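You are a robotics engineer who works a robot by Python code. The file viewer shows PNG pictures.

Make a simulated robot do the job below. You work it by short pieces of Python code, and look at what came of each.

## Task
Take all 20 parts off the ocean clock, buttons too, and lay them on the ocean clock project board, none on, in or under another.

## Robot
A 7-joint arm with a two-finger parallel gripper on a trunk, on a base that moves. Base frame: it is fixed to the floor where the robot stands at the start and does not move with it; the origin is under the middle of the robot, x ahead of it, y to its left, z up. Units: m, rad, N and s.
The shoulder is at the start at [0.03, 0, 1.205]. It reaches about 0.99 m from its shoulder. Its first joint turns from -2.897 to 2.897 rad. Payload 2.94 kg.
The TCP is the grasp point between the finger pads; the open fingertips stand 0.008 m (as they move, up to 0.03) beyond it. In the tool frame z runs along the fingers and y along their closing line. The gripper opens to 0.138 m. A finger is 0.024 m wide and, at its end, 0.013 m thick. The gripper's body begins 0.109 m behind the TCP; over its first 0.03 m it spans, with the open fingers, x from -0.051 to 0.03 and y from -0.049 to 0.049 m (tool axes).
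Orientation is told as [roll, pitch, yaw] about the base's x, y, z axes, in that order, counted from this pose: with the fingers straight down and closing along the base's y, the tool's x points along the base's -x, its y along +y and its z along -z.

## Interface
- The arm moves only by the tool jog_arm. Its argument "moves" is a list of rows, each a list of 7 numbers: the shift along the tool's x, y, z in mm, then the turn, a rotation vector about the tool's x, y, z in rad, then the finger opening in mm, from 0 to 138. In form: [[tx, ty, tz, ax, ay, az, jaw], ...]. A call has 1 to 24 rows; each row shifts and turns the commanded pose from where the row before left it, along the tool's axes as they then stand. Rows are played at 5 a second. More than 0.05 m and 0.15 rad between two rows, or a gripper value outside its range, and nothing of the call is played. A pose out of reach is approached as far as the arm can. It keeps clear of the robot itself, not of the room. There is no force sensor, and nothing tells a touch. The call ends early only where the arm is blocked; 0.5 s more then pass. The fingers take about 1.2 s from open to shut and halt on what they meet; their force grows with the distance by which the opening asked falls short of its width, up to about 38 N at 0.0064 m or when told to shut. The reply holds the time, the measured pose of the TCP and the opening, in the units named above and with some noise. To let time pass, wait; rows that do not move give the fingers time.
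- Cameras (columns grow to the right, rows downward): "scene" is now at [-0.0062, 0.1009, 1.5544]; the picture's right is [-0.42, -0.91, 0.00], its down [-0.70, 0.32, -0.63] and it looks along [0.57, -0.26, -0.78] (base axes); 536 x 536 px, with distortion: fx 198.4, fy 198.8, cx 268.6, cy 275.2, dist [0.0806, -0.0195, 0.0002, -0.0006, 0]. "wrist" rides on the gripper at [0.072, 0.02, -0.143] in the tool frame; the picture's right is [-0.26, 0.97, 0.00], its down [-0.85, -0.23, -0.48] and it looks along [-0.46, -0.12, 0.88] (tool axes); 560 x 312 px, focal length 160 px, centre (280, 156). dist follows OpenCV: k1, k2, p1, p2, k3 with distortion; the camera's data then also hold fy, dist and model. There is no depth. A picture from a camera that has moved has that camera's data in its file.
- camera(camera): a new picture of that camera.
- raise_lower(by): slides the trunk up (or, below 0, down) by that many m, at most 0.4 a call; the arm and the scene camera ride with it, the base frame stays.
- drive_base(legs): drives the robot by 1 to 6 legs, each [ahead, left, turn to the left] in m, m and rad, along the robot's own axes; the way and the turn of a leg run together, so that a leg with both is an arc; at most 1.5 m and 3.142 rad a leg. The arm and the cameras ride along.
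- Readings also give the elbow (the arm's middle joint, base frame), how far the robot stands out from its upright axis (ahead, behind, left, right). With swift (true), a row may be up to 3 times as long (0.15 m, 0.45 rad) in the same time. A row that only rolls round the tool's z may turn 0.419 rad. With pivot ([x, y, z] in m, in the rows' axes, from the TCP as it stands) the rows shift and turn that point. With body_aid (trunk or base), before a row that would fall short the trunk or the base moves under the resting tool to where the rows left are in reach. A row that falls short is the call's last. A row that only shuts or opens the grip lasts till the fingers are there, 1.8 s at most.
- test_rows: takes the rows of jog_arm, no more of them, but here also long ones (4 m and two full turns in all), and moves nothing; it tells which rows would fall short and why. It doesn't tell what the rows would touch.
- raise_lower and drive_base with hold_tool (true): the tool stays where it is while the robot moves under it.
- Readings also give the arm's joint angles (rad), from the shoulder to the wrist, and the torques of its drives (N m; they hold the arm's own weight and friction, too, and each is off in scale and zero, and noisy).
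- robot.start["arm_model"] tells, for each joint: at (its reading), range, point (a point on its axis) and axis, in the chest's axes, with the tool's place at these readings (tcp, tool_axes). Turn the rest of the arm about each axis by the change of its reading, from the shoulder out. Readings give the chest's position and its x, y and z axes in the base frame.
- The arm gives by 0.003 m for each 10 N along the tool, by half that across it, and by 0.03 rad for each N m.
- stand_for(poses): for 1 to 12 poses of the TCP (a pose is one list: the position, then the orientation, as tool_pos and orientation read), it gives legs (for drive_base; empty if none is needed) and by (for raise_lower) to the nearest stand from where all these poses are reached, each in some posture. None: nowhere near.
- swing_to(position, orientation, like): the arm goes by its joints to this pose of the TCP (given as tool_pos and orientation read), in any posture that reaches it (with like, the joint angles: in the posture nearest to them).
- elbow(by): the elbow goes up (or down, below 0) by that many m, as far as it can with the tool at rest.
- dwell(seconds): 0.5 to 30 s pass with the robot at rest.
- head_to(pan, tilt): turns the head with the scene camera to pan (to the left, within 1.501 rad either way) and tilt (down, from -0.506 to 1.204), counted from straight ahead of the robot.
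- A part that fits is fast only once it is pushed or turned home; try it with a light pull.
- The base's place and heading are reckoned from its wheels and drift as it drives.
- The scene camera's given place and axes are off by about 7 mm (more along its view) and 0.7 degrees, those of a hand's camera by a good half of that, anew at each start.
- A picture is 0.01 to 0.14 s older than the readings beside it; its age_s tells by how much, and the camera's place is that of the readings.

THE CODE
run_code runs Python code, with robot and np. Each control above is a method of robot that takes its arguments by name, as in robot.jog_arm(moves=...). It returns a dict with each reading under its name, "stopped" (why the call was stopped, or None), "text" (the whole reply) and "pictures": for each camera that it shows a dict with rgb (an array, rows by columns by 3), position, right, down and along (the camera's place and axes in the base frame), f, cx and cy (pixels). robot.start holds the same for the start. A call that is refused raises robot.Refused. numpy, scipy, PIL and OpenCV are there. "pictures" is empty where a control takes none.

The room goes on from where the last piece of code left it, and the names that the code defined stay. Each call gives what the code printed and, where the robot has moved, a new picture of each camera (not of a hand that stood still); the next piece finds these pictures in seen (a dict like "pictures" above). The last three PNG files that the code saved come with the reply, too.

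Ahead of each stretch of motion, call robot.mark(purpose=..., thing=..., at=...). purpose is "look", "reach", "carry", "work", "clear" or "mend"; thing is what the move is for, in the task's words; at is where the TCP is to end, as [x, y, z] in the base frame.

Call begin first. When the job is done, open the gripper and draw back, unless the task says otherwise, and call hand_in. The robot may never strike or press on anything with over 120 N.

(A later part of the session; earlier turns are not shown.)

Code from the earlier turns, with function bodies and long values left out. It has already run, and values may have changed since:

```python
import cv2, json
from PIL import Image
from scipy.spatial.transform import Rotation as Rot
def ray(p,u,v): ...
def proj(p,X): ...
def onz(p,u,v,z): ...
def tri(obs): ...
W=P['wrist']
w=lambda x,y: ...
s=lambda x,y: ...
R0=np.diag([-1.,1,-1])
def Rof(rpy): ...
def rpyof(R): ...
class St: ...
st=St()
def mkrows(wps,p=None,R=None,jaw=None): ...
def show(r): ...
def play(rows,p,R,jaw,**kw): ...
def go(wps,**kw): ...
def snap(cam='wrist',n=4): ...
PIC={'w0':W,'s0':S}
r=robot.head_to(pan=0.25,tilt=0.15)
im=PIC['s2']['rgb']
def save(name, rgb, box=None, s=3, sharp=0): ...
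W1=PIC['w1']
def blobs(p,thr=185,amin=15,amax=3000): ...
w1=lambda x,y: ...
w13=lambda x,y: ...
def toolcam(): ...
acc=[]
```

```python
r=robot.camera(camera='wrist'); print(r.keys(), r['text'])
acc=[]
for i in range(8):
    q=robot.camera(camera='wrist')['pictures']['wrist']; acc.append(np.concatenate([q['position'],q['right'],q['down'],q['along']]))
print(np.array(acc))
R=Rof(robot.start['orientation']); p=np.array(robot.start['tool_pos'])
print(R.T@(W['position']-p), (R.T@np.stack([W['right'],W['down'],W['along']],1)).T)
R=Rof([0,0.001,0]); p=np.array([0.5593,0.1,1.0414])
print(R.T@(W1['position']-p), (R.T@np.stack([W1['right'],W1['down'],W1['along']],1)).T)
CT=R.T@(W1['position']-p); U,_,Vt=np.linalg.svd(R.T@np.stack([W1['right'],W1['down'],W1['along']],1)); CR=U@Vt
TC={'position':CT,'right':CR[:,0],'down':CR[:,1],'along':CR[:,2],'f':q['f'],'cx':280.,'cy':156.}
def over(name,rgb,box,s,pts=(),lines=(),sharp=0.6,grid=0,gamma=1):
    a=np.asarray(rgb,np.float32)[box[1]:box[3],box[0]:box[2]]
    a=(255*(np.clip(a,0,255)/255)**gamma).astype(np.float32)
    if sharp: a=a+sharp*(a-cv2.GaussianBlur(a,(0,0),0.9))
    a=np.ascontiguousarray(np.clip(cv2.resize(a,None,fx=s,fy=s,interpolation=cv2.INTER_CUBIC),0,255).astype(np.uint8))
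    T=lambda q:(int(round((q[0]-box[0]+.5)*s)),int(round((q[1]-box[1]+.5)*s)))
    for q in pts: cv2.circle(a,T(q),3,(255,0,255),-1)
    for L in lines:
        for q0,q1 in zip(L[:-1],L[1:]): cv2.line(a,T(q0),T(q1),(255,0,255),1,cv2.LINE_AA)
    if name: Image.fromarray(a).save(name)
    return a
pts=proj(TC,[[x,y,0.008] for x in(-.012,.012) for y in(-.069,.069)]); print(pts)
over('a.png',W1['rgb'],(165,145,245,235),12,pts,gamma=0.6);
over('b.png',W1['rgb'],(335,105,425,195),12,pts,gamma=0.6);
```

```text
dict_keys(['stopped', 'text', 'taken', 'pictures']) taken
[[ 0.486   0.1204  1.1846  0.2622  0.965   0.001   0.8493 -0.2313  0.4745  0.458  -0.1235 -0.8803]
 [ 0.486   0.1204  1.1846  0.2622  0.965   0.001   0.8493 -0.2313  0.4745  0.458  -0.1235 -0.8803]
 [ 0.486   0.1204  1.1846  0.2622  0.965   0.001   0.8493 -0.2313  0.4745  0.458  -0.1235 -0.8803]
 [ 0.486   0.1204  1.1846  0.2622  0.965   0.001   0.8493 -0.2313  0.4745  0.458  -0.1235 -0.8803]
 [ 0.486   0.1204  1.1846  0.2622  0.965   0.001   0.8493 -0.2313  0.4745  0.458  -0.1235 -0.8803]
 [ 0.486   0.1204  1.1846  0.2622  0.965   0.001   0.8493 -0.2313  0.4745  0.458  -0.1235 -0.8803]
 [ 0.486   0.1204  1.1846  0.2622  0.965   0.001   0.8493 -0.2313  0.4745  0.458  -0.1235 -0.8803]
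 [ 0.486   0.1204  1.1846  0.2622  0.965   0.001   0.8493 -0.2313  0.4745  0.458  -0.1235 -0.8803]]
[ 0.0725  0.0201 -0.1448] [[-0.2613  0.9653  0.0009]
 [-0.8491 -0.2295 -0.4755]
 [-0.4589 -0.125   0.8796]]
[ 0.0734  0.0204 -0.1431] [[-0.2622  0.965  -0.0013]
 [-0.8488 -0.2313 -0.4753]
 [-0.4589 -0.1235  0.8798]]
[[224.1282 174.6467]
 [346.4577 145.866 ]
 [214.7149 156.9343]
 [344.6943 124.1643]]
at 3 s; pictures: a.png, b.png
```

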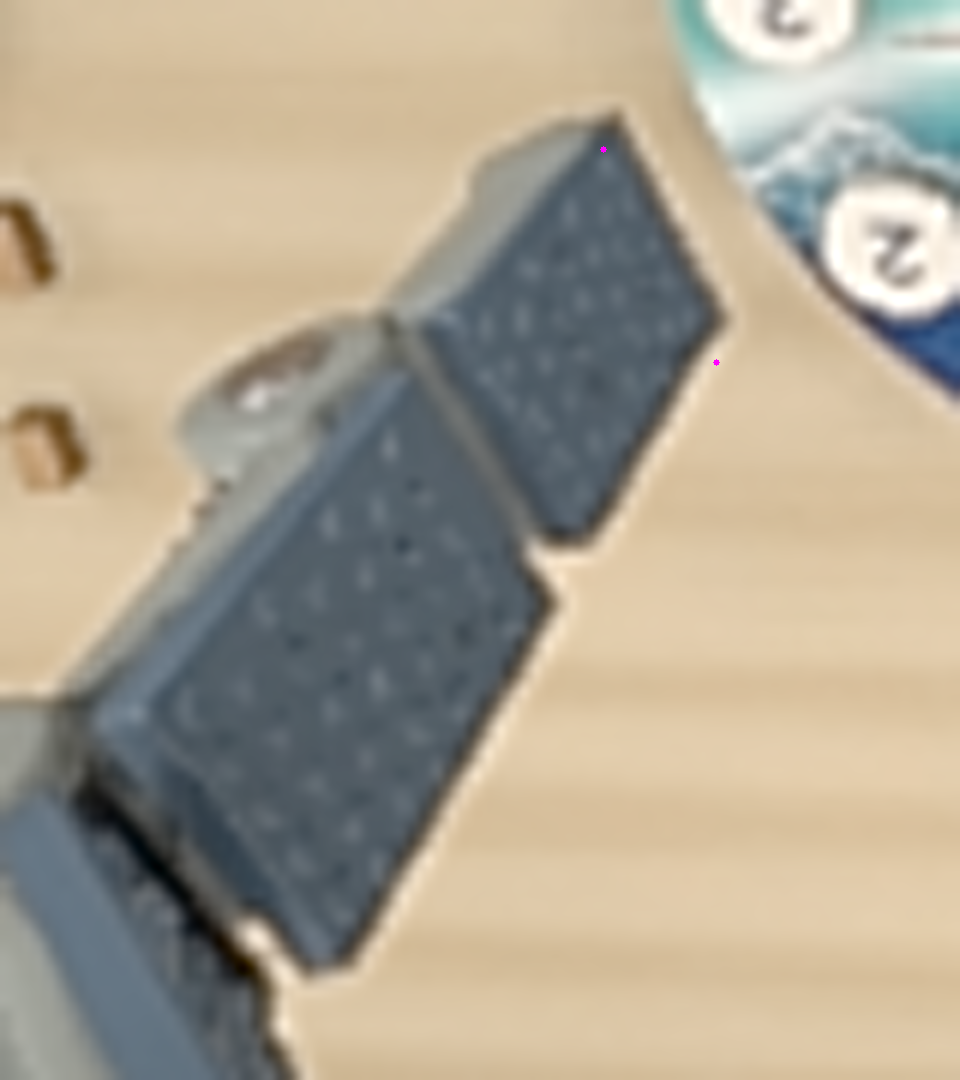

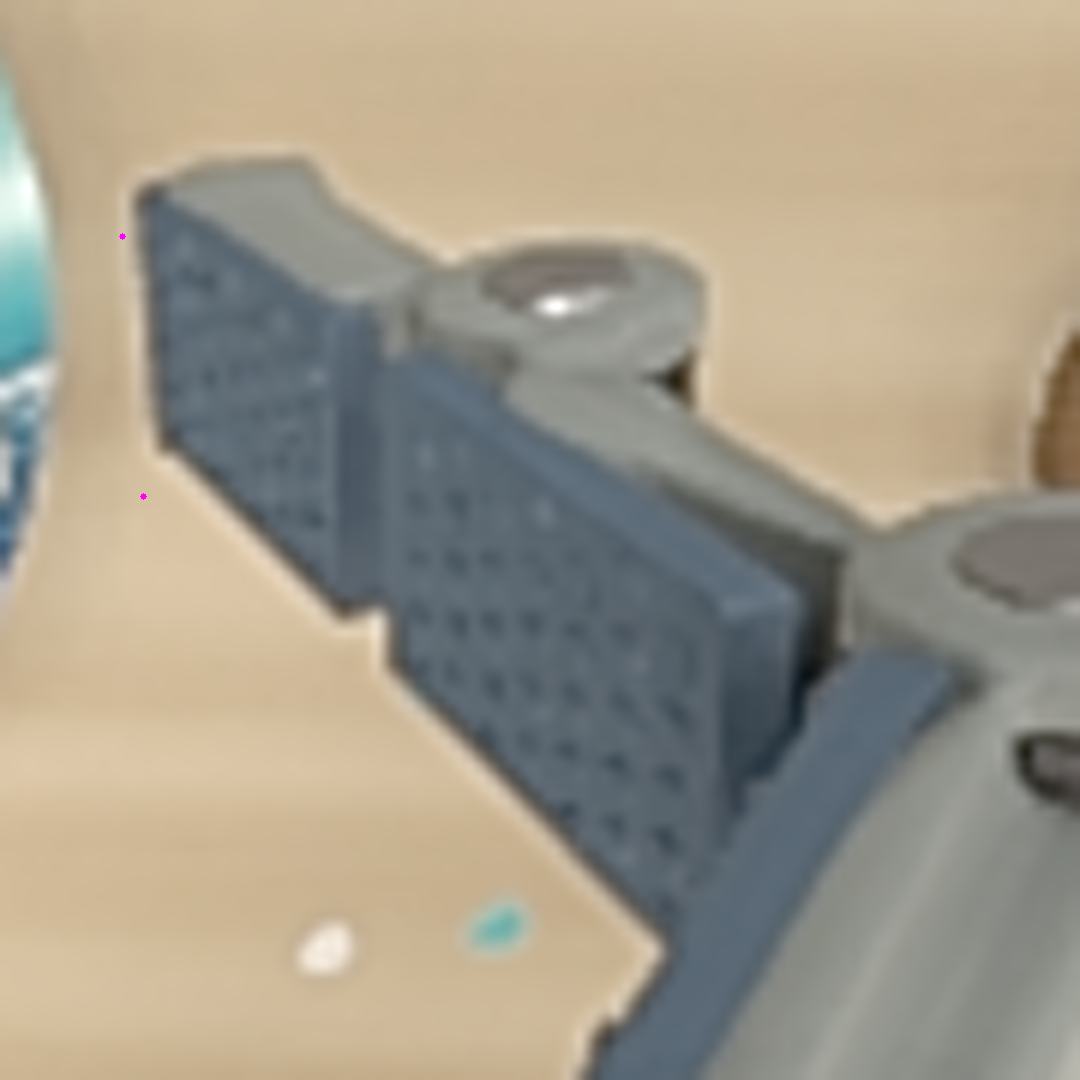

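```python
TH=np.radians(-15.2); C0=np.array([0.6115,0.085])
def AB(a,b,z=0.): # board coords -> base
    return np.array([C0[0]+a*np.cos(TH)-b*np.sin(TH),C0[1]+a*np.sin(TH)+b*np.cos(TH),z])
def toAB(X):
    d=np.array(X)[...,:2]-C0; return np.stack([d[...,0]*np.cos(TH)+d[...,1]*np.sin(TH),-d[...,0]*np.sin(TH)+d[...,1]*np.cos(TH)],-1)
def rect(p,z,ar,br,res=0.001,name=None,grid=0.05,gamma=1,marks=()):
    aa=np.arange(ar[1],ar[0],-res); bb=np.arange(br[1],br[0],-res)
    A,B=np.meshgrid(aa,bb,indexing='ij')
    X=np.stack([C0[0]+A*np.cos(TH)-B*np.sin(TH),C0[1]+A*np.sin(TH)+B*np.cos(TH),np.full_like(A,z)],-1)
    uv=proj(p,X.reshape(-1,3)).reshape(*A.shape,2).astype(np.float32)
    im=cv2.remap(np.asarray(p['rgb'],np.float32),uv[...,0],uv[...,1],cv2.INTER_CUBIC)
    im=np.ascontiguousarray(np.clip(255*(np.clip(im,0,255)/255)**gamma,0,255).astype(np.uint8))
    if grid:
        ov=im.copy()
        for a in np.arange(np.ceil(ar[0]/grid),ar[1]/grid)*grid:
            y=int(round((ar[1]-a)/res)); cv2.line(ov,(0,y),(im.shape[1],y),(255,255,255),1); cv2.putText(im,'%d'%round(a*1000),(2,y-2),0,0.4,(255,0,255),1); cv2.putText(ov,'%d'%round(a*1000),(2,y-2),0,0.4,(255,0,255),1)
        for b in np.arange(np.ceil(br[0]/grid),br[1]/grid)*grid:
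            x=int(round((br[1]-b)/res)); cv2.line(ov,(x,0),(x,im.shape[0]),(255,255,255),1); cv2.putText(im,'%d'%round(b*1000),(x+2,12),0,0.4,(255,0,255),1); cv2.putText(ov,'%d'%round(b*1000),(x+2,12),0,0.4,(255,0,255),1)
        im=cv2.addWeighted(im,0.7,ov,0.3,0)
    for a,b,rr in marks: cv2.circle(im,(int(round((br[1]-b)/res)),int(round((ar[1]-a)/res))),max(2,int(round(rr/res))),(255,0,255),1,cv2.LINE_AA)
    if name: Image.fromarray(im).save(name)
    return im
rect(W1,0.855,(-0.25,0.42),(-0.58,0.58),0.0008,'a.png');
rect(W1,0.893,(-0.13,0.13),(-0.13,0.13),0.00025,'b.png',grid=0.02);
```

```text
at 3 s; pictures: a.png, b.png
```

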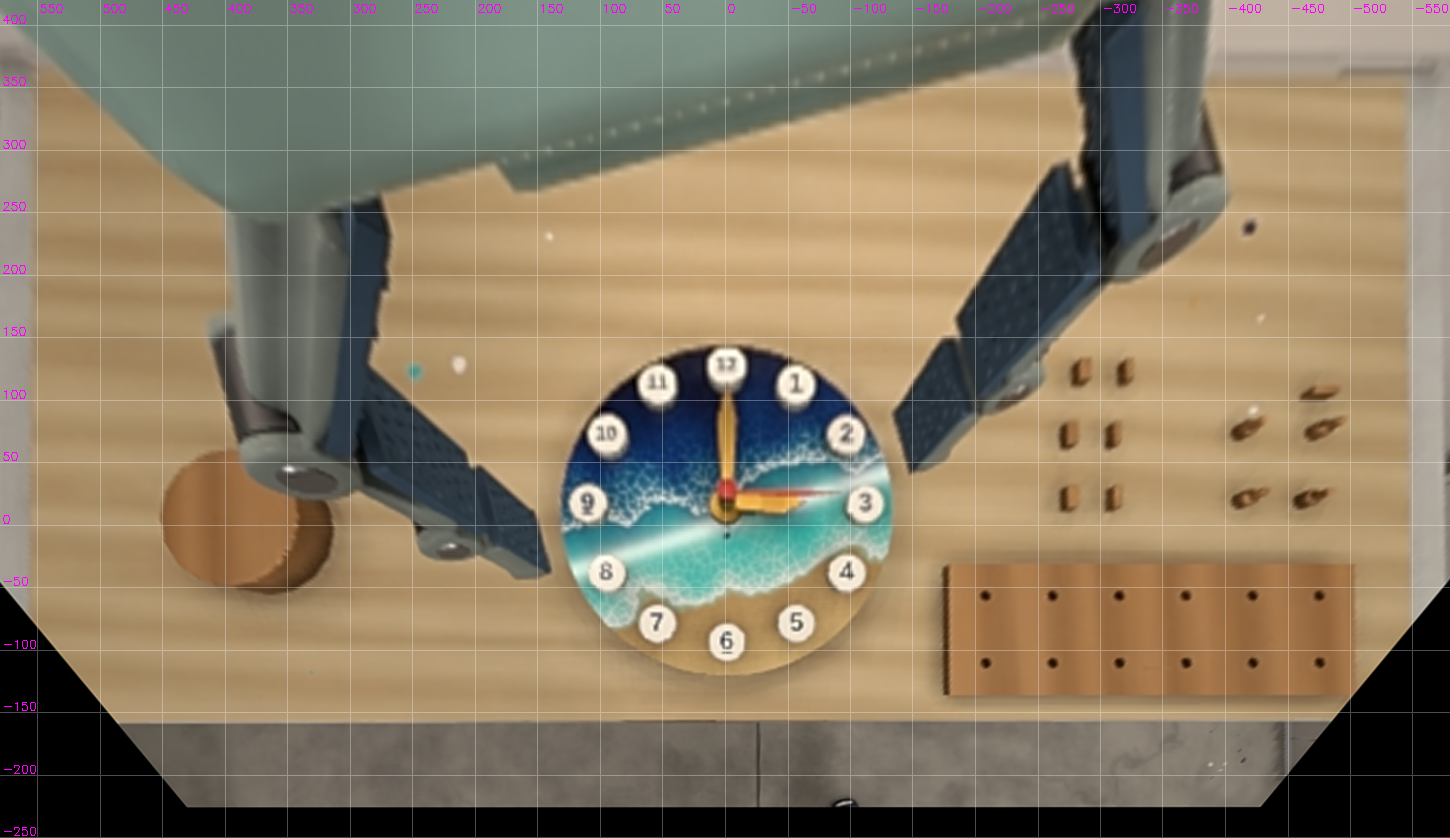

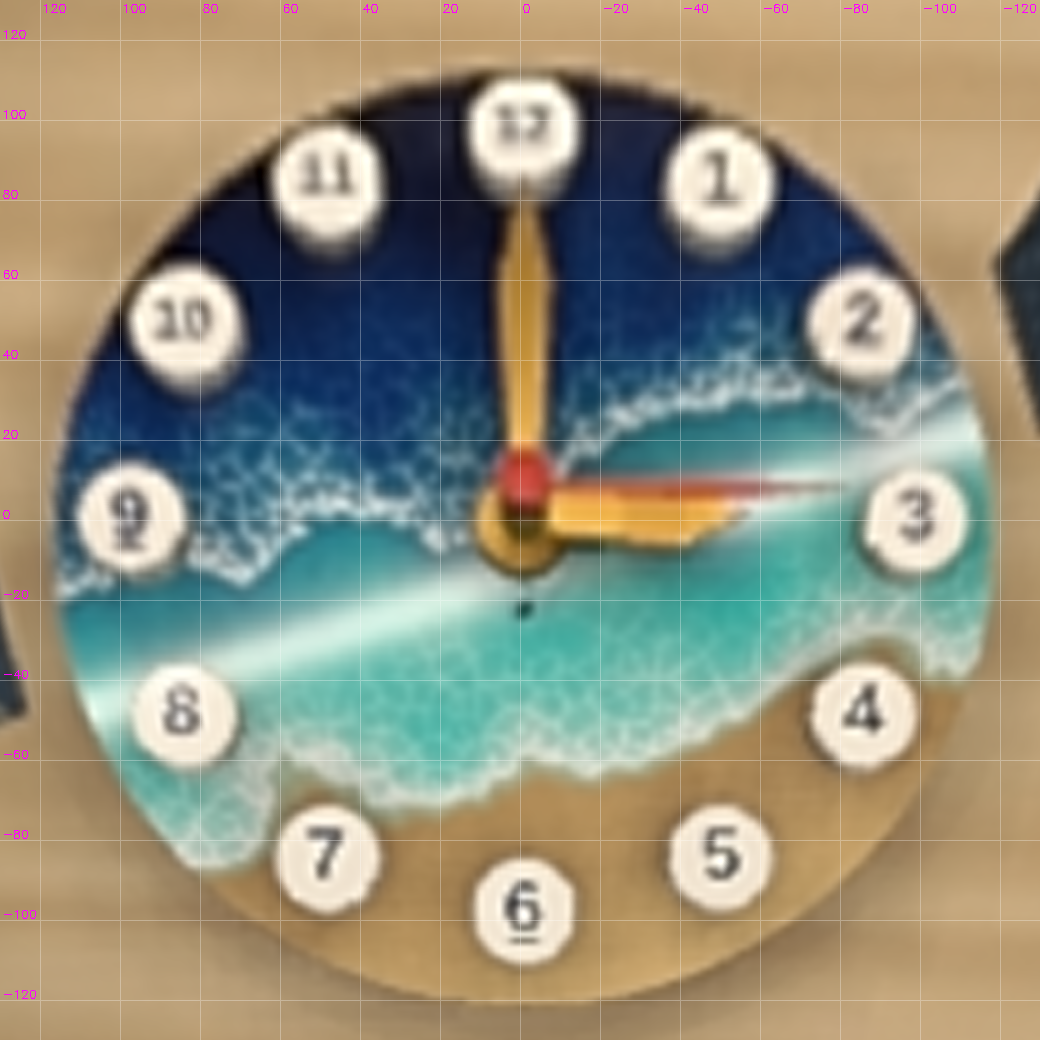

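```python
def btnAB(k,r=0.098): 
    t=np.radians(30*k); return r*np.cos(t), -r*np.sin(t)
def Rb(yaw_deg,tilt_deg=0):
    "yaw in the board frame; tilt>0: fingers lean ahead (about the closing line)"
    return Rot.from_euler('z',TH+np.radians(yaw_deg)).as_matrix()@Rot.from_euler('y',-np.radians(tilt_deg)).as_matrix()@R0
tgt=AB(*btnAB(4),0.958)
robot.mark(purpose='reach',thing='button 4',at=list(AB(*btnAB(4),0.915)))
r=go([(tgt,Rb(-30),42,0.022)])
r2=robot.head_to(pan=0.05,tilt=0.8)
print(r2['text'])
PIC['w2']=snap('wrist',10); PIC['w2']['tool']=(np.array(r2['tool_pos']),np.array(r2['orientation']),r2['opening'])
PIC['w1']['tool']=(np.array([0.5593,0.1,1.0414]),np.array([0,0.001,0]),0.1378)
PIC['w0']['tool']=(np.array(robot.start['tool_pos']),np.array(robot.start['orientation']),0.1378)
save('a.png',PIC['w2']['rgb'],(130,20,430,270),4.5,0.5)
```

```text
t 5.1 pos [0.5418, 0.0151, 0.9587] rpy [-0.001, 0.002, -0.789] open 0.0419 stopped None | err mm [-0.2 -0.8  0.7]
clock: 6.5
tool_pos: [0.542, 0.0152, 0.9589]
orientation: [-0.003, 0.003, -0.783]
opening: 0.0419
joint angles: [-0.229, 0.688, -0.262, 1.726, 0.239, 0.763, 0.634]
joint torques: [-0.28, -17.61, -2.06, -7.73, -0.18, 0.19, -0.08]
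elbow: [0.2788, 0.0479, 1.4619]
trunk travel left (down, up): [-0.425, 0.029]
robot x, y, heading: [0.0, 0.0019, 0.004]
stands out: [0.597, 0.283, 0.283, 0.283]
chest position: [0.0012, -0.0006, 1.2039]
chest axes: [[1.0, 0.0, 0.0], [0.0, 1.0, 0.0], [0.0, 0.0, 1.0]]
head pan, tilt: [0.051, 0.798]
at 6 s; pictures: scene, wrist, a.png
```

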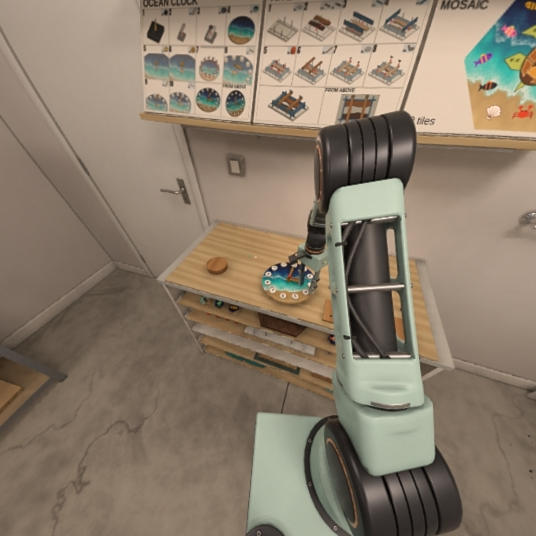

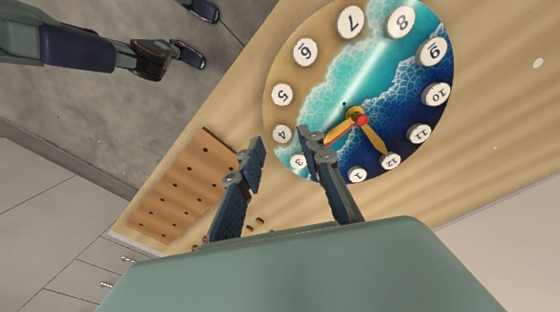

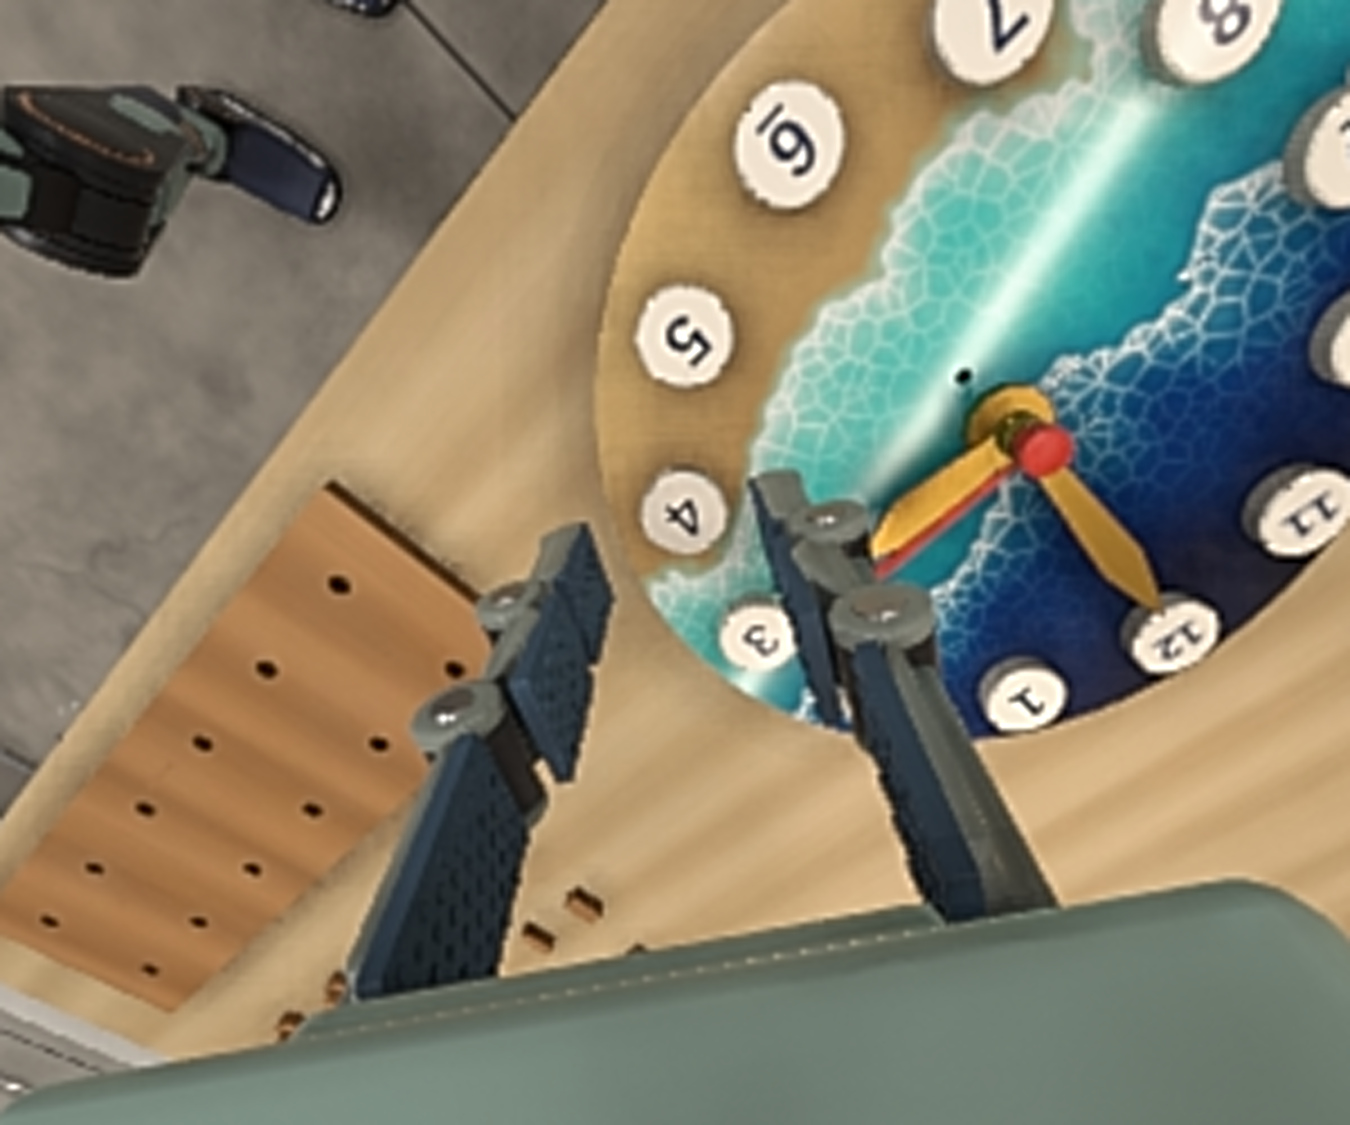

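```python
from scipy.optimize import least_squares
def patch(p,X,half,res=0.0004):
    g=np.arange(-half,half+1)*res
    A,B=np.meshgrid(g,g,indexing='ij')
    Pn=np.stack([X[0]+A,X[1]+B,np.full_like(A,X[2])],-1)
    uv=proj(p,Pn.reshape(-1,3)).reshape(*A.shape,2).astype(np.float32)
    g=np.asarray(p['rgb'],np.float32)
    ok=uv[...,0].min()>1 and uv[...,1].min()>1 and uv[...,0].max()<g.shape[1]-2 and uv[...,1].max()<g.shape[0]-2
    return cv2.remap(g,uv[...,0],uv[...,1],cv2.INTER_CUBIC),ok
def match(ref,Xref,p,X,rad,search=0.006,res=0.0004,blur=1.5):
    h=int(rad/res); s=int(search/res)
    T,ok1=patch(ref,Xref,h,res); I,_=patch(p,X,h+s,res); _,ok2=patch(p,X,h,res)
    if not(ok1 and ok2): return None
    T=cv2.GaussianBlur(T.mean(2),(0,0),blur); I=cv2.GaussianBlur(I.mean(2),(0,0),blur)
    yy,xx=np.mgrid[-h:h+1,-h:h+1]; m=((xx*xx+yy*yy)<=h*h).astype(np.float32)
    Rr=np.nan_to_num(cv2.matchTemplate(I,T,cv2.TM_CCOEFF_NORMED,mask=m),nan=-1,posinf=-1,neginf=-1)
    i,j=np.unravel_index(Rr.argmax(),Rr.shape)
    if min(i,j)==0 or max(i,j)==2*s: return None
    di=.5*(Rr[i-1,j]-Rr[i+1,j])/(Rr[i-1,j]-2*Rr[i,j]+Rr[i+1,j]); dj=.5*(Rr[i,j-1]-Rr[i,j+1])/(Rr[i,j-1]-2*Rr[i,j]+Rr[i,j+1])
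    Y=np.array([X[0]+(i+di-s)*res,X[1]+(j+dj-s)*res,X[2]])
    return proj(p,Y)[0],float(Rr[i,j]),Y
# landmarks, defined in picture w1
LM={}
for k in range(1,13):
    a,b=btnAB(k); LM['b%d'%k]=dict(X=AB(a,b-0.001,0.893),rad=0.0145,grp='btn')
for i in range(6):
    for j,a in enumerate((-0.111,-0.057)):
        X=onz(W1,*proj(W1,AB(a,-0.208-i*0.0534,0.855))[0],0.868); LM['h%d%d'%(i,j)]=dict(X=X,rad=0.012,grp='rack')
LM['white']=dict(X=AB(0.128,0.213,0.855),rad=0.014,grp='board'); LM['teal']=dict(X=AB(0.122,0.248,0.855),rad=0.012,grp='board')
for n,(a,b) in enumerate([(-0.022,0),(0.002,0.05),(-0.008,0.07),(0.031,-0.05),(0.024,-0.028),(-0.06,0.045),(-0.066,0.018),(-0.063,-0.005),(-0.057,-0.035),(-0.04,-0.06),(-0.075,0.078),(-0.002,0.028)]):
    LM['d%d'%n]=dict(X=onz(W1,*proj(W1,AB(a,b,0.893))[0],0.884),rad=0.007 if n==0 else 0.011,grp='dial')
for n,L in LM.items(): L['ref']='w1'; L['Xref']=L['X'].copy()
OBS={}
def observe(v,p=None,names=None,thr=0.8,search=0.008,verbose=False):
    p=PIC[v] if p is None else p; o={}
    for n,L in LM.items():
        if names is not None and n not in names: continue
        if v==L['ref']: o[n]=proj(PIC[v],L['Xref'])[0]; continue
        m=match(PIC[L['ref']],L['Xref'],p,L['X'],L['rad'],search)
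        if m and m[1]>thr: o[n]=m[0]
        if verbose and m: print(n,round(m[1],2),np.round((m[2]-L['X'])*1000,1)[:2],end='; ')
    OBS[v]=o; return o
for v in('w0','w1','w2'): observe(v,verbose=True); print('\n',v,len(OBS[v]))
over('a.png',PIC['w2']['rgb'],(235,115,325,185),14,gamma=0.6);
```

```text
b1 0.85 [1.6 1.5]; b2 0.88 [1.7 1.6]; b3 0.89 [1.8 1.3]; b4 0.84 [1.8 1.3]; b5 0.83 [2.2 1.2]; b6 0.8 [2.3 0.2]; b7 0.88 [2.4 0.1]; b8 0.8 [ 1.5 -0.1]; b9 0.91 [1.3 0.4]; b10 0.89 [1.  0.9]; b11 0.89 [1.2 0.8]; b12 0.84 [0.9 1.3]; h00 0.97 [0.4 1.7]; h10 0.97 [0.4 1.3]; h11 0.97 [0.2 1.3]; h20 0.97 [-0.   1.6]; h21 0.97 [0.3 1.2]; h30 0.97 [0.  1.3]; h31 0.96 [0.1 1.3]; h40 0.97 [-0.2  1. ]; h41 0.96 [-0.1  0.9]; h50 0.95 [-0.4  0.5]; h51 0.97 [0.1 0.6]; white 0.98 [0.4 0.8]; teal 0.81 [1.4 0.8]; d0 0.57 [1.9 1.2]; d1 0.8 [1.7 0.6]; d2 0.87 [1.5 0.6]; d3 0.91 [1.4 0.8]; d4 0.92 [0.9 1.7]; d5 0.68 [6.1 6.4]; d9 0.69 [ 2.3 -2. ]; d10 0.89 [ 2.  -0.1]; d11 0.8 [1.  1.3]; 
 w0 28

 w1 38
b1 0.95 [3.8 1.2]; b2 0.25 [4.4 6. ]; b3 0.86 [1.8 0.8]; b4 0.93 [1.9 1.6]; b5 0.96 [1.8 2. ]; b6 0.95 [1.8 2.1]; b9 0.9 [3.  2.9]; b10 0.92 [3.8 2.9]; b11 0.91 [4.3 2.1]; b12 0.93 [4.1 1.6]; h00 1.0 [2.  1.7]; h01 0.93 [1.8 1.6]; h10 1.0 [2.1 1.7]; h11 0.99 [1.8 1.6]; h20 1.0 [2.1 2. ]; h21 0.99 [1.8 1.8]; h30 0.99 [1.9 2.2]; h31 0.99 [1.8 1.8]; h40 0.99 [1.9 2.3]; h41 0.99 [1.7 2. ]; h50 0.98 [2.  2.7]; h51 0.97 [1.7 2.4]; white 0.98 [5.2 3.5]; d0 0.54 [-6.8  2.9]; d1 0.95 [3.1 2.5]; d2 0.93 [3.1 2.5]; d3 0.77 [3.3 7. ]; d4 0.96 [2.7 1.4]; d5 0.97 [2.6 1.8]; d6 0.99 [2.3 1.9]; d7 1.0 [2.3 2. ]; d8 0.99 [2.2 1.8]; d11 0.91 [2.6 2.1]; 
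 w2 30
at 6 s; pictures: a.png
```

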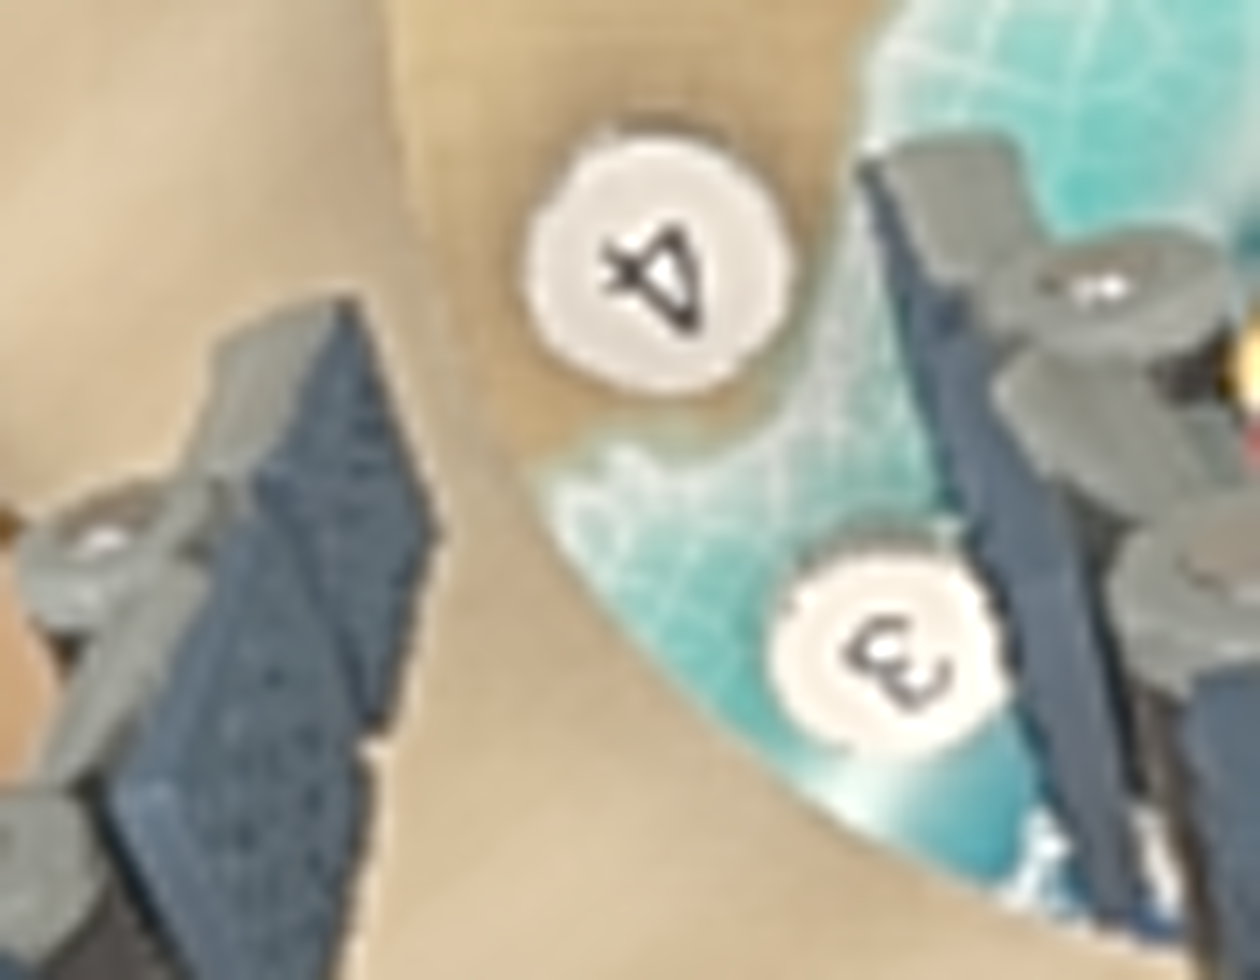

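```python
E0t=np.array([0.0724,0.0201,-0.1434]); 
_M=np.array([[-0.2617,0.9651,0],[-0.849,-0.2303,-0.4754],[-0.4589,-0.1244,0.8797]]).T; U,_,Vt=np.linalg.svd(_M); E0R=U@Vt
def camR(p):
    U,_,Vt=np.linalg.svd(np.stack([p['right'],p['down'],p['along']],1)); return U@Vt
def toolprior(p):
    R1=camR(p)@E0R.T; t1=np.array(p['position'])-R1@E0t
    if 'tool' not in p: return t1,R1
    t2=p['tool'][0]; R2=Rof(p['tool'][1])
    return (t1+t2)/2, Rot.from_matrix([R1,R2]).mean().as_matrix()
def mkcam(t,R,rgb=None): return {'position':t,'right':R[:,0],'down':R[:,1],'along':R[:,2],'f':159.8,'cx':279.5,'cy':155.5,'rgb':rgb}
FING=[(0.1378,-1,1,(215.75,153.8)),(0.1378,-1,-1,(225.2,171.2)),(0.1378,1,1,(345.9,120.2)),(0.1378,1,-1,(347.8,142.0)),
      (0.0419,-1,1,(259.5,135.4)),(0.0419,-1,-1,(265.9,152.4)),(0.0419,1,1,(295.7,126.1))]
CAM={}; TOOL={}; GZ={'btn':0.893,'rack':0.868,'board':0.855,'dial':0.884}; CAL={}
def BA(views,verbose=True):
    names=[n for n in LM if sum(n in OBS[v] for v in views)>=2]; grps=sorted({LM[n]['grp'] for n in names}); ops=sorted({f[0] for f in FING})
    pri={v:toolprior(PIC[v]) for v in views}
    x0=np.concatenate([np.zeros(6),np.zeros(6*len(views)),[GZ[g] for g in grps],np.concatenate([LM[n]['X'][:2] for n in names]),[0.008 if o>0.13 else 0.028 for o in ops],[0.012,0]])
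    def unpack(x):
        Et=E0t+x[:3]; ER=Rot.from_rotvec(x[3:6]).as_matrix()@E0R; i=6; T={}
        for v in views:
            T[v]=(pri[v][0]+x[i:i+3],Rot.from_rotvec(x[i+3:i+6]).as_matrix()@pri[v][1]); i+=6
        gz=dict(zip(grps,x[i:i+len(grps)])); i+=len(grps)
        X={n:np.array([x[i+2*k],x[i+2*k+1],gz[LM[n]['grp']]]) for k,n in enumerate(names)}; i+=2*len(names)
        return Et,ER,T,gz,X,dict(zip(ops,x[i:i+len(ops)])),x[-2],x[-1]
    def res(x,parts=False):
        Et,ER,T,gz,X,tz,hw,gap=unpack(x); r=[]; per={}
        for v in views:
            c=mkcam(T[v][0]+T[v][1]@Et,T[v][1]@ER); ns=[n for n in names if n in OBS[v]]
            if not ns: continue
            e=(proj(c,[X[n] for n in ns])-np.array([OBS[v][n] for n in ns])); per[v]=dict(zip(ns,e))
            e=e.ravel()/0.2; r.append(np.sign(e)*np.sqrt(4*np.log1p(e*e/4)))
        c=mkcam(Et,ER)
        fe=np.array([proj(c,[sx*hw,sy*(o/2+gap),tz[o]])[0]-uv for o,sy,sx,uv in FING]); r.append(fe.ravel()/0.4)
        r.append(x[:3]/0.004); r.append(x[3:6]/0.007)
        for k in range(len(views)): r.append(x[6+6*k:9+6*k]/0.0005); r.append(x[9+6*k:12+6*k]/0.002)
        r.append([(hw-0.012)/0.0005,gap/0.0004,(tz[0.1378]-0.008)/0.0007])
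        return (per,fe) if parts else np.concatenate(r)
    s=least_squares(res,x0,x_scale=1e-3)
    Et,ER,T,gz,X,tz,hw,gap=unpack(s.x); sd=np.sqrt(np.diag(np.linalg.inv(s.jac.T@s.jac)))
    CAL.update(Et=Et,ER=ER,tz=tz,hw=hw,gap=gap); GZ.update(gz)
    for n in names: LM[n]['X']=X[n]
    for v in views: TOOL[v]=T[v]; CAM[v]=mkcam(T[v][0]+T[v][1]@Et,T[v][1]@ER,PIC[v]['rgb'])
    if verbose:
        per,fe=res(s.x,True)
        print('dE',s.x[:6],'sd',sd[:6]); print('gz',{g:round(z,4) for g,z in gz.items()},'sd',sd[6+6*len(views):][:len(grps)]); print('tip z',{o:round(z,4) for o,z in tz.items()},sd[-2-len(ops):-2],hw,gap)
        for k,v in enumerate(views): print(v,s.x[6+6*k:12+6*k],'med px',np.median([np.linalg.norm(e) for e in per[v].values()]).round(2),len(per[v]))
        print('finger res',fe.round(1).tolist())
BA(['w0','w1','w2'])
B=np.array([LM['b%d'%k]['X'][:2] if 'b%d'%k in LM else [np.nan]*2 for k in range(1,13)])
def fitring(B,ks):
    f=lambda x:np.concatenate([B[i]-(x[:2]+x[2]*np.array([np.cos(x[3]-np.radians(30*k)),np.sin(x[3]-np.radians(30*k))])) for i,k in enumerate(ks)])
    s=least_squares(f,[*C0,0.098,TH],loss='soft_l1',f_scale=0.0005); return s.x,np.abs(s.fun).max()
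print(fitring(B,range(1,13)))
print(np.linalg.norm(LM['h00']['X']-LM['h50']['X'])/5, np.linalg.norm(LM['h30']['X']-LM['h31']['X']))
```

```text
dE [-0.0012 -0.0001 -0.0012  0.0068 -0.001   0.0061] sd [0.0006 0.0004 0.001  0.0022 0.0024 0.0023]
gz {'board': np.float64(0.859), 'btn': np.float64(0.8988), 'dial': np.float64(0.8891), 'rack': np.float64(0.8688)} sd [0.0019 0.0015 0.0016 0.0016]
tip z {0.0419: np.float64(0.0298), 0.1378: np.float64(0.008)} [0.0011 0.0007] 0.01180394690875291 0.00034247860367655315
w0 [-0.0002 -0.0001 -0.     -0.0005  0.0007 -0.0007] med px 0.05 28
w1 [ 0.0003 -0.0001 -0.0002 -0.     -0.0007  0.0007] med px 0.04 35
w2 [-0.0001  0.0001  0.0002  0.0001  0.0002 -0.0002] med px 0.04 30
finger res [[-0.1, -0.1], [-0.3, 0.0], [0.0, 0.1], [-0.1, -0.1], [0.4, -0.1], [0.2, 0.3], [-0.0, -0.2]]
(array([ 0.6128,  0.082 ,  0.097 , -0.2681]), np.float64(0.0029551470646169975))
0.0521842079611172 0.052536856000592186
at 6 s; pictures: none, as the robot has not moved
```

```python
C0=np.array([0.6128,0.082]); TH=-0.2681
def btnAB(k,r=0.097): 
    t=np.radians(30*k); return r*np.cos(t), -r*np.sin(t)
def circ(c,r,n=40): 
    t=np.linspace(0,2*np.pi,n+1); return np.stack([c[0]+r*np.cos(t),c[1]+r*np.sin(t),np.full_like(t,c[2])],1)
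AM=robot.start['arm_model']
def FK(q):
    R=np.eye(3); t=np.zeros(3); ax=[];pt=[]
    for i in range(7):
        a=np.array(AM['axis'][i]); a=a/np.linalg.norm(a); p=np.array(AM['point'][i])
        ax.append(R@a); pt.append(R@p+t)
        Ri=Rot.from_rotvec(a*(q[i]-AM['at'][i])).as_matrix()
        t=R@(p-Ri@p)+t; R=R@Ri
    return R@np.array(AM['tcp'])+t, R@np.array(AM['tool_axes']).T, np.array(ax), np.array(pt)
def force(r1,r0):
    "force the tool exerts, from the change of torques"
    p,_,ax,pt=FK(r1['joint angles']); J=np.cross(ax,p-pt)
    return np.linalg.lstsq(J,np.array(r1['joint torques'])-np.array(r0['joint torques']),rcond=None)[0]
def look(v,n=6,r=None):
    r=st.last if r is None else r
    p=snap('wrist',n); p['tool']=(np.array(r['tool_pos']),np.array(r['orientation']),r['opening']); p['r']=r; PIC[v]=p
    t,R=toolprior(p); TOOL[v]=(t,R); CAM[v]=mkcam(t+R@CAL['Et'],R@CAL['ER'],p['rgb']); return CAM[v]
over('c.png',PIC['w2']['rgb'],(255,0,460,190),5,lines=[proj(CAM['w2'],circ(AB(*btnAB(k),GZ['btn']),0.013)) for k in range(1,13)]+[proj(CAM['w2'],circ(AB(0,0,GZ['dial']),0.12,90))]);
g=AB(*btnAB(4),0.922)
r=go([(g+[0,0,0.008],Rb(-30),42,0.015),(g,None,42,0.008)])
ra=r; c=look('w3')
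a1=over(None,c['rgb'],(235,100,325,180),7,lines=[proj(c,circ(AB(*btnAB(4),GZ['btn']),0.013))],gamma=0.7)
Image.fromarray(a1).save('a.png')
```

```text
t 7.5 pos [0.5454, 0.0135, 0.9239] rpy [-0.004, 0.003, -0.783] open 0.0419 stopped None | err mm [ 1.6 -0.3  1.9]
at 7 s; pictures: scene, wrist, c.png, a.png
```

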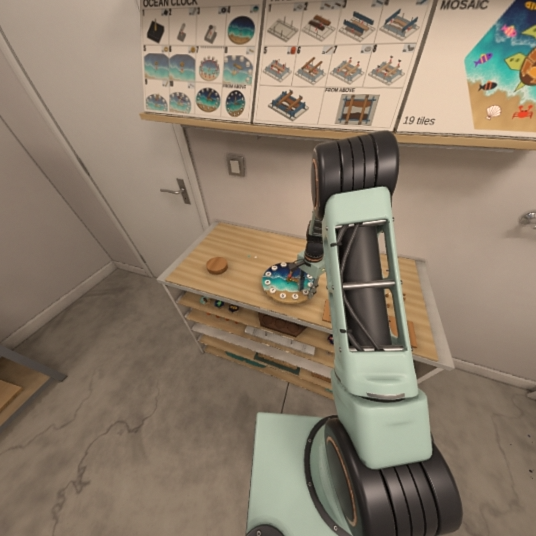

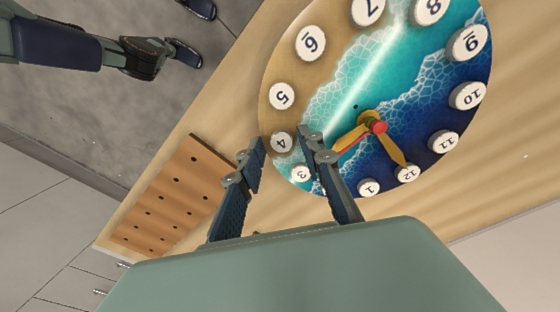

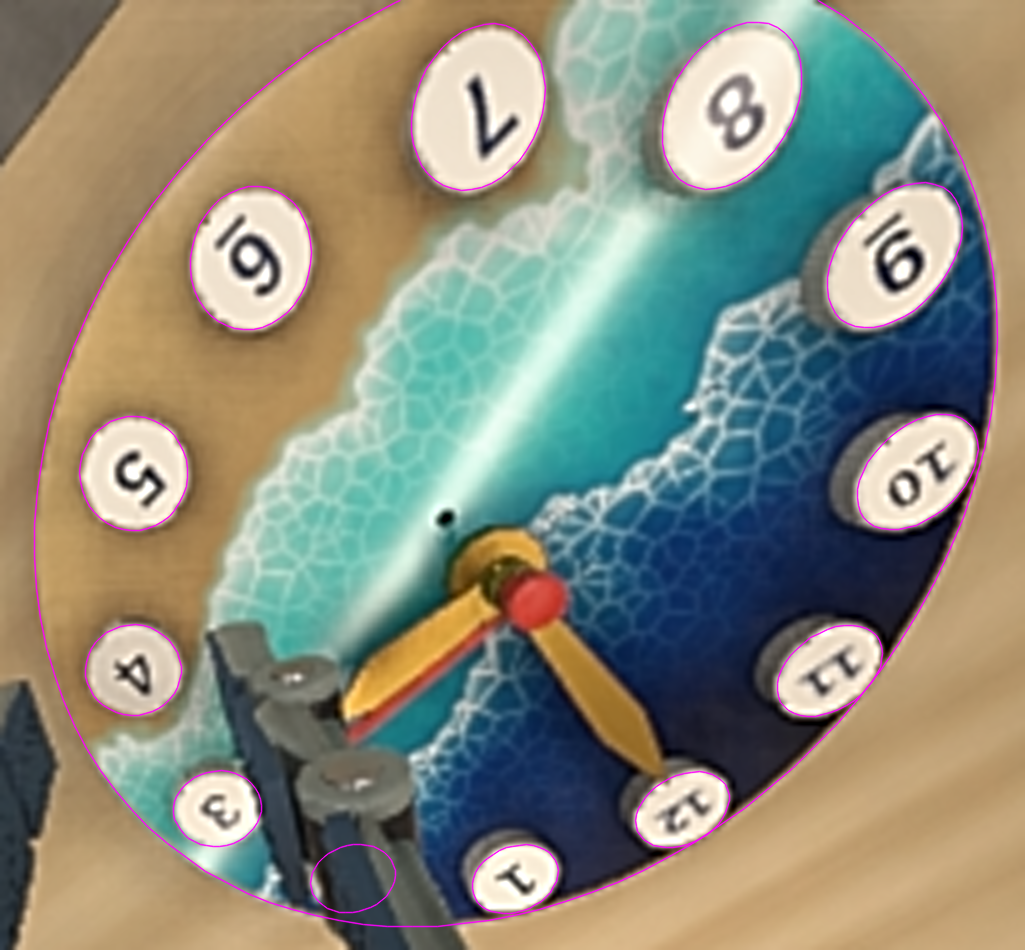

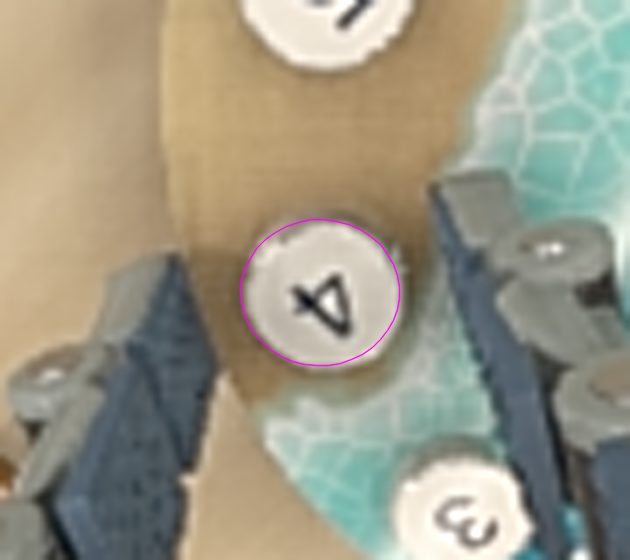

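```python
# better reference patches from the closer picture w2
for k in range(1,13):
    n='b%d'%k; LM[n]['Xref'][2]+=0
def reref(names,v):
    for n in names:
        if n in OBS[v]:
            LM[n]['ref']=v; LM[n]['Xref']=onz(CAM[v],*OBS[v][n],LM[n]['X'][2]); LM[n]['refcam']=CAM[v]
for n,L in LM.items():
    L['refcam']=CAM['w1']; L['Xref']=onz(CAM['w1'],*OBS['w1'][n],GZ[L['grp']]); L['X']=L['Xref'].copy()
reref([n for n in LM if n[0] in 'dh' and n not in('d3','d0')]+['b5','b6','b4','b9','b10'],'w2')
GONE=set()
def fingermask(c,X,t,R,op):
    "True if the sight line to X passes near a finger or the body"
    o=c['position']; Ps=o+(np.array(X)-o)*np.linspace(0.1,0.995,80)[:,None]; L=(Ps-t)@R
    z=L[:,2]; outer=np.where(z>-0.035,op/2+0.034,np.maximum(op/2+0.04,0.06)); inner=np.where(z>-0.035,op/2-0.008,0.0)
    return bool(np.any((np.abs(L[:,0])<0.024)&(np.abs(L[:,1])>inner)&(np.abs(L[:,1])<outer)&(z<0.034)&(z>-0.11)) or np.any((z<-0.105)&(L[:,0]<0.04)&(np.abs(L[:,1])<0.06)))
def observe(v,thr=0.85,search=0.006,verbose=False):
    c=CAM[v]; o={}
    for n,L in LM.items():
        if n in GONE: continue
        if v==L['ref']: o[n]=proj(L['refcam'],L['Xref'])[0]; continue
        if ((L['X']-c['position'])@c['along'])<0.03 or fingermask(c,L['X'],*TOOL[v],PIC[v]['tool'][2]): continue
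        m=match(L['refcam'],L['Xref'],c,L['X'],L['rad'],search)
        if m and m[1]>thr:
            o[n]=m[0]
            if verbose: print(n,round(m[1],2),np.round((m[2]-L['X'])*1000,1)[:2],end='; ')
    OBS[v]=o; return o
observe('w3',verbose=True); print()
VIEWS=['w0','w1','w2','w3']; BA(VIEWS)
t,R=TOOL['w3']; print('tool',t,rpyof(R),'button in tool',R.T@(AB(*btnAB(4),GZ['btn'])-t))
```

```text
b4 0.92 [ 0.7 -0.3]; b5 0.97 [ 0.6 -0.2]; b6 0.98 [ 0.5 -0.2]; b9 0.98 [0.6 0.1]; b10 0.96 [0.9 0.2]; b11 0.91 [ 1.3 -0.1]; h00 0.99 [ 0.5 -1. ]; h10 1.0 [ 0.5 -1.4]; h20 0.99 [ 0.5 -1.6]; h30 0.99 [ 0.6 -2. ]; d1 0.99 [1.  0.2]; d2 0.99 [0.9 0. ]; d5 0.89 [ 0.2 -0.8]; d6 1.0 [ 0.7 -0.3]; d7 1.0 [ 0.8 -0.2]; d8 0.97 [ 0.7 -0.4]; d11 0.99 [0.7 0. ]; 
dE [-0.0013 -0.     -0.0011  0.0074 -0.001   0.0058] sd [0.0005 0.0004 0.001  0.002  0.0021 0.0023]
gz {'board': np.float64(0.8591), 'btn': np.float64(0.899), 'dial': np.float64(0.8892), 'rack': np.float64(0.8693)} sd [0.0019 0.0014 0.0014 0.0014]
tip z {0.0419: np.float64(0.0297), 0.1378: np.float64(0.008)} [0.0011 0.0007] 0.01180136839031224 0.00032293457021285164
w0 [-0.0001 -0.0001 -0.     -0.0008  0.0006 -0.0004] med px 0.05 28
w1 [ 0.0004 -0.0001 -0.0001 -0.0004 -0.0009  0.001 ] med px 0.05 35
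w2 [ 0.0001  0.0001  0.0004 -0.0004 -0.0004  0.0001] med px 0.04 30
w3 [-0.0003  0.0001 -0.0003  0.001   0.0004 -0.0008] med px 0.04 17
finger res [[-0.1, -0.1], [-0.3, -0.0], [0.0, 0.1], [-0.1, -0.1], [0.4, -0.1], [0.2, 0.3], [-0.0, -0.1]]
tool [0.5437 0.0138 0.9227] [-0.003   0.0026 -0.7849] button in tool [-0.0001  0.0001  0.0238]
at 7 s; pictures: none, as the robot has not moved
```

```python
robot.mark(purpose='work',thing='button 4',at=list(st.p+[0,0,0.02]))
r0=go([(None,None,16,1)])
print(r0['joint torques'])
r1=go([(st.p+[0,0,0.004],None,None,0.002)])
print(r1['joint torques'],force(r1,r0))
c=look('w4'); observe('w4',verbose=True)
over('a.png',c['rgb'],(235,100,325,180),7,lines=[proj(c,circ(AB(*btnAB(4),GZ['btn']),0.013))],gamma=0.7);
```

```text
t 8.6 pos [0.5455, 0.0137, 0.9236] rpy [-0.002, 0.0, -0.797] open 0.0252 stopped None | err mm [ 1.7 -0.1  1.6]
[-0.1, -17.54, -2.45, -6.18, -0.34, 0.71, -0.14]
t 9.3 pos [0.544, 0.0141, 0.9264] rpy [-0.002, 0.001, -0.797] open 0.0252 stopped None | err mm [0.2 0.3 0.4]
[-0.09, -18.26, -2.19, -7.04, -0.19, 0.21, -0.13] [1.5594 0.3675 0.4343]
b5 0.99 [-0.5  0. ]; b6 0.98 [-0.2 -0.1]; b9 0.98 [ 0.1 -0.6]; b10 0.97 [ 0.  -0.8]; b11 0.91 [-0.1 -0.8]; h00 1.0 [0.1 0.3]; h10 1.0 [0.  0.5]; h20 0.99 [-0.2  0.3]; h30 0.99 [-0.1  0.4]; d1 0.99 [-0.1 -0.5]; d2 0.99 [ 0.  -0.5]; d5 0.93 [-0.4 -0.6]; d6 0.99 [-0.2 -0.2]; d7 1.0 [-0.3 -0.2]; d8 1.0 [-0.4 -0.2]; d11 0.99 [-0.2 -0.6];
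at 9 s; pictures: scene, wrist, a.png
```

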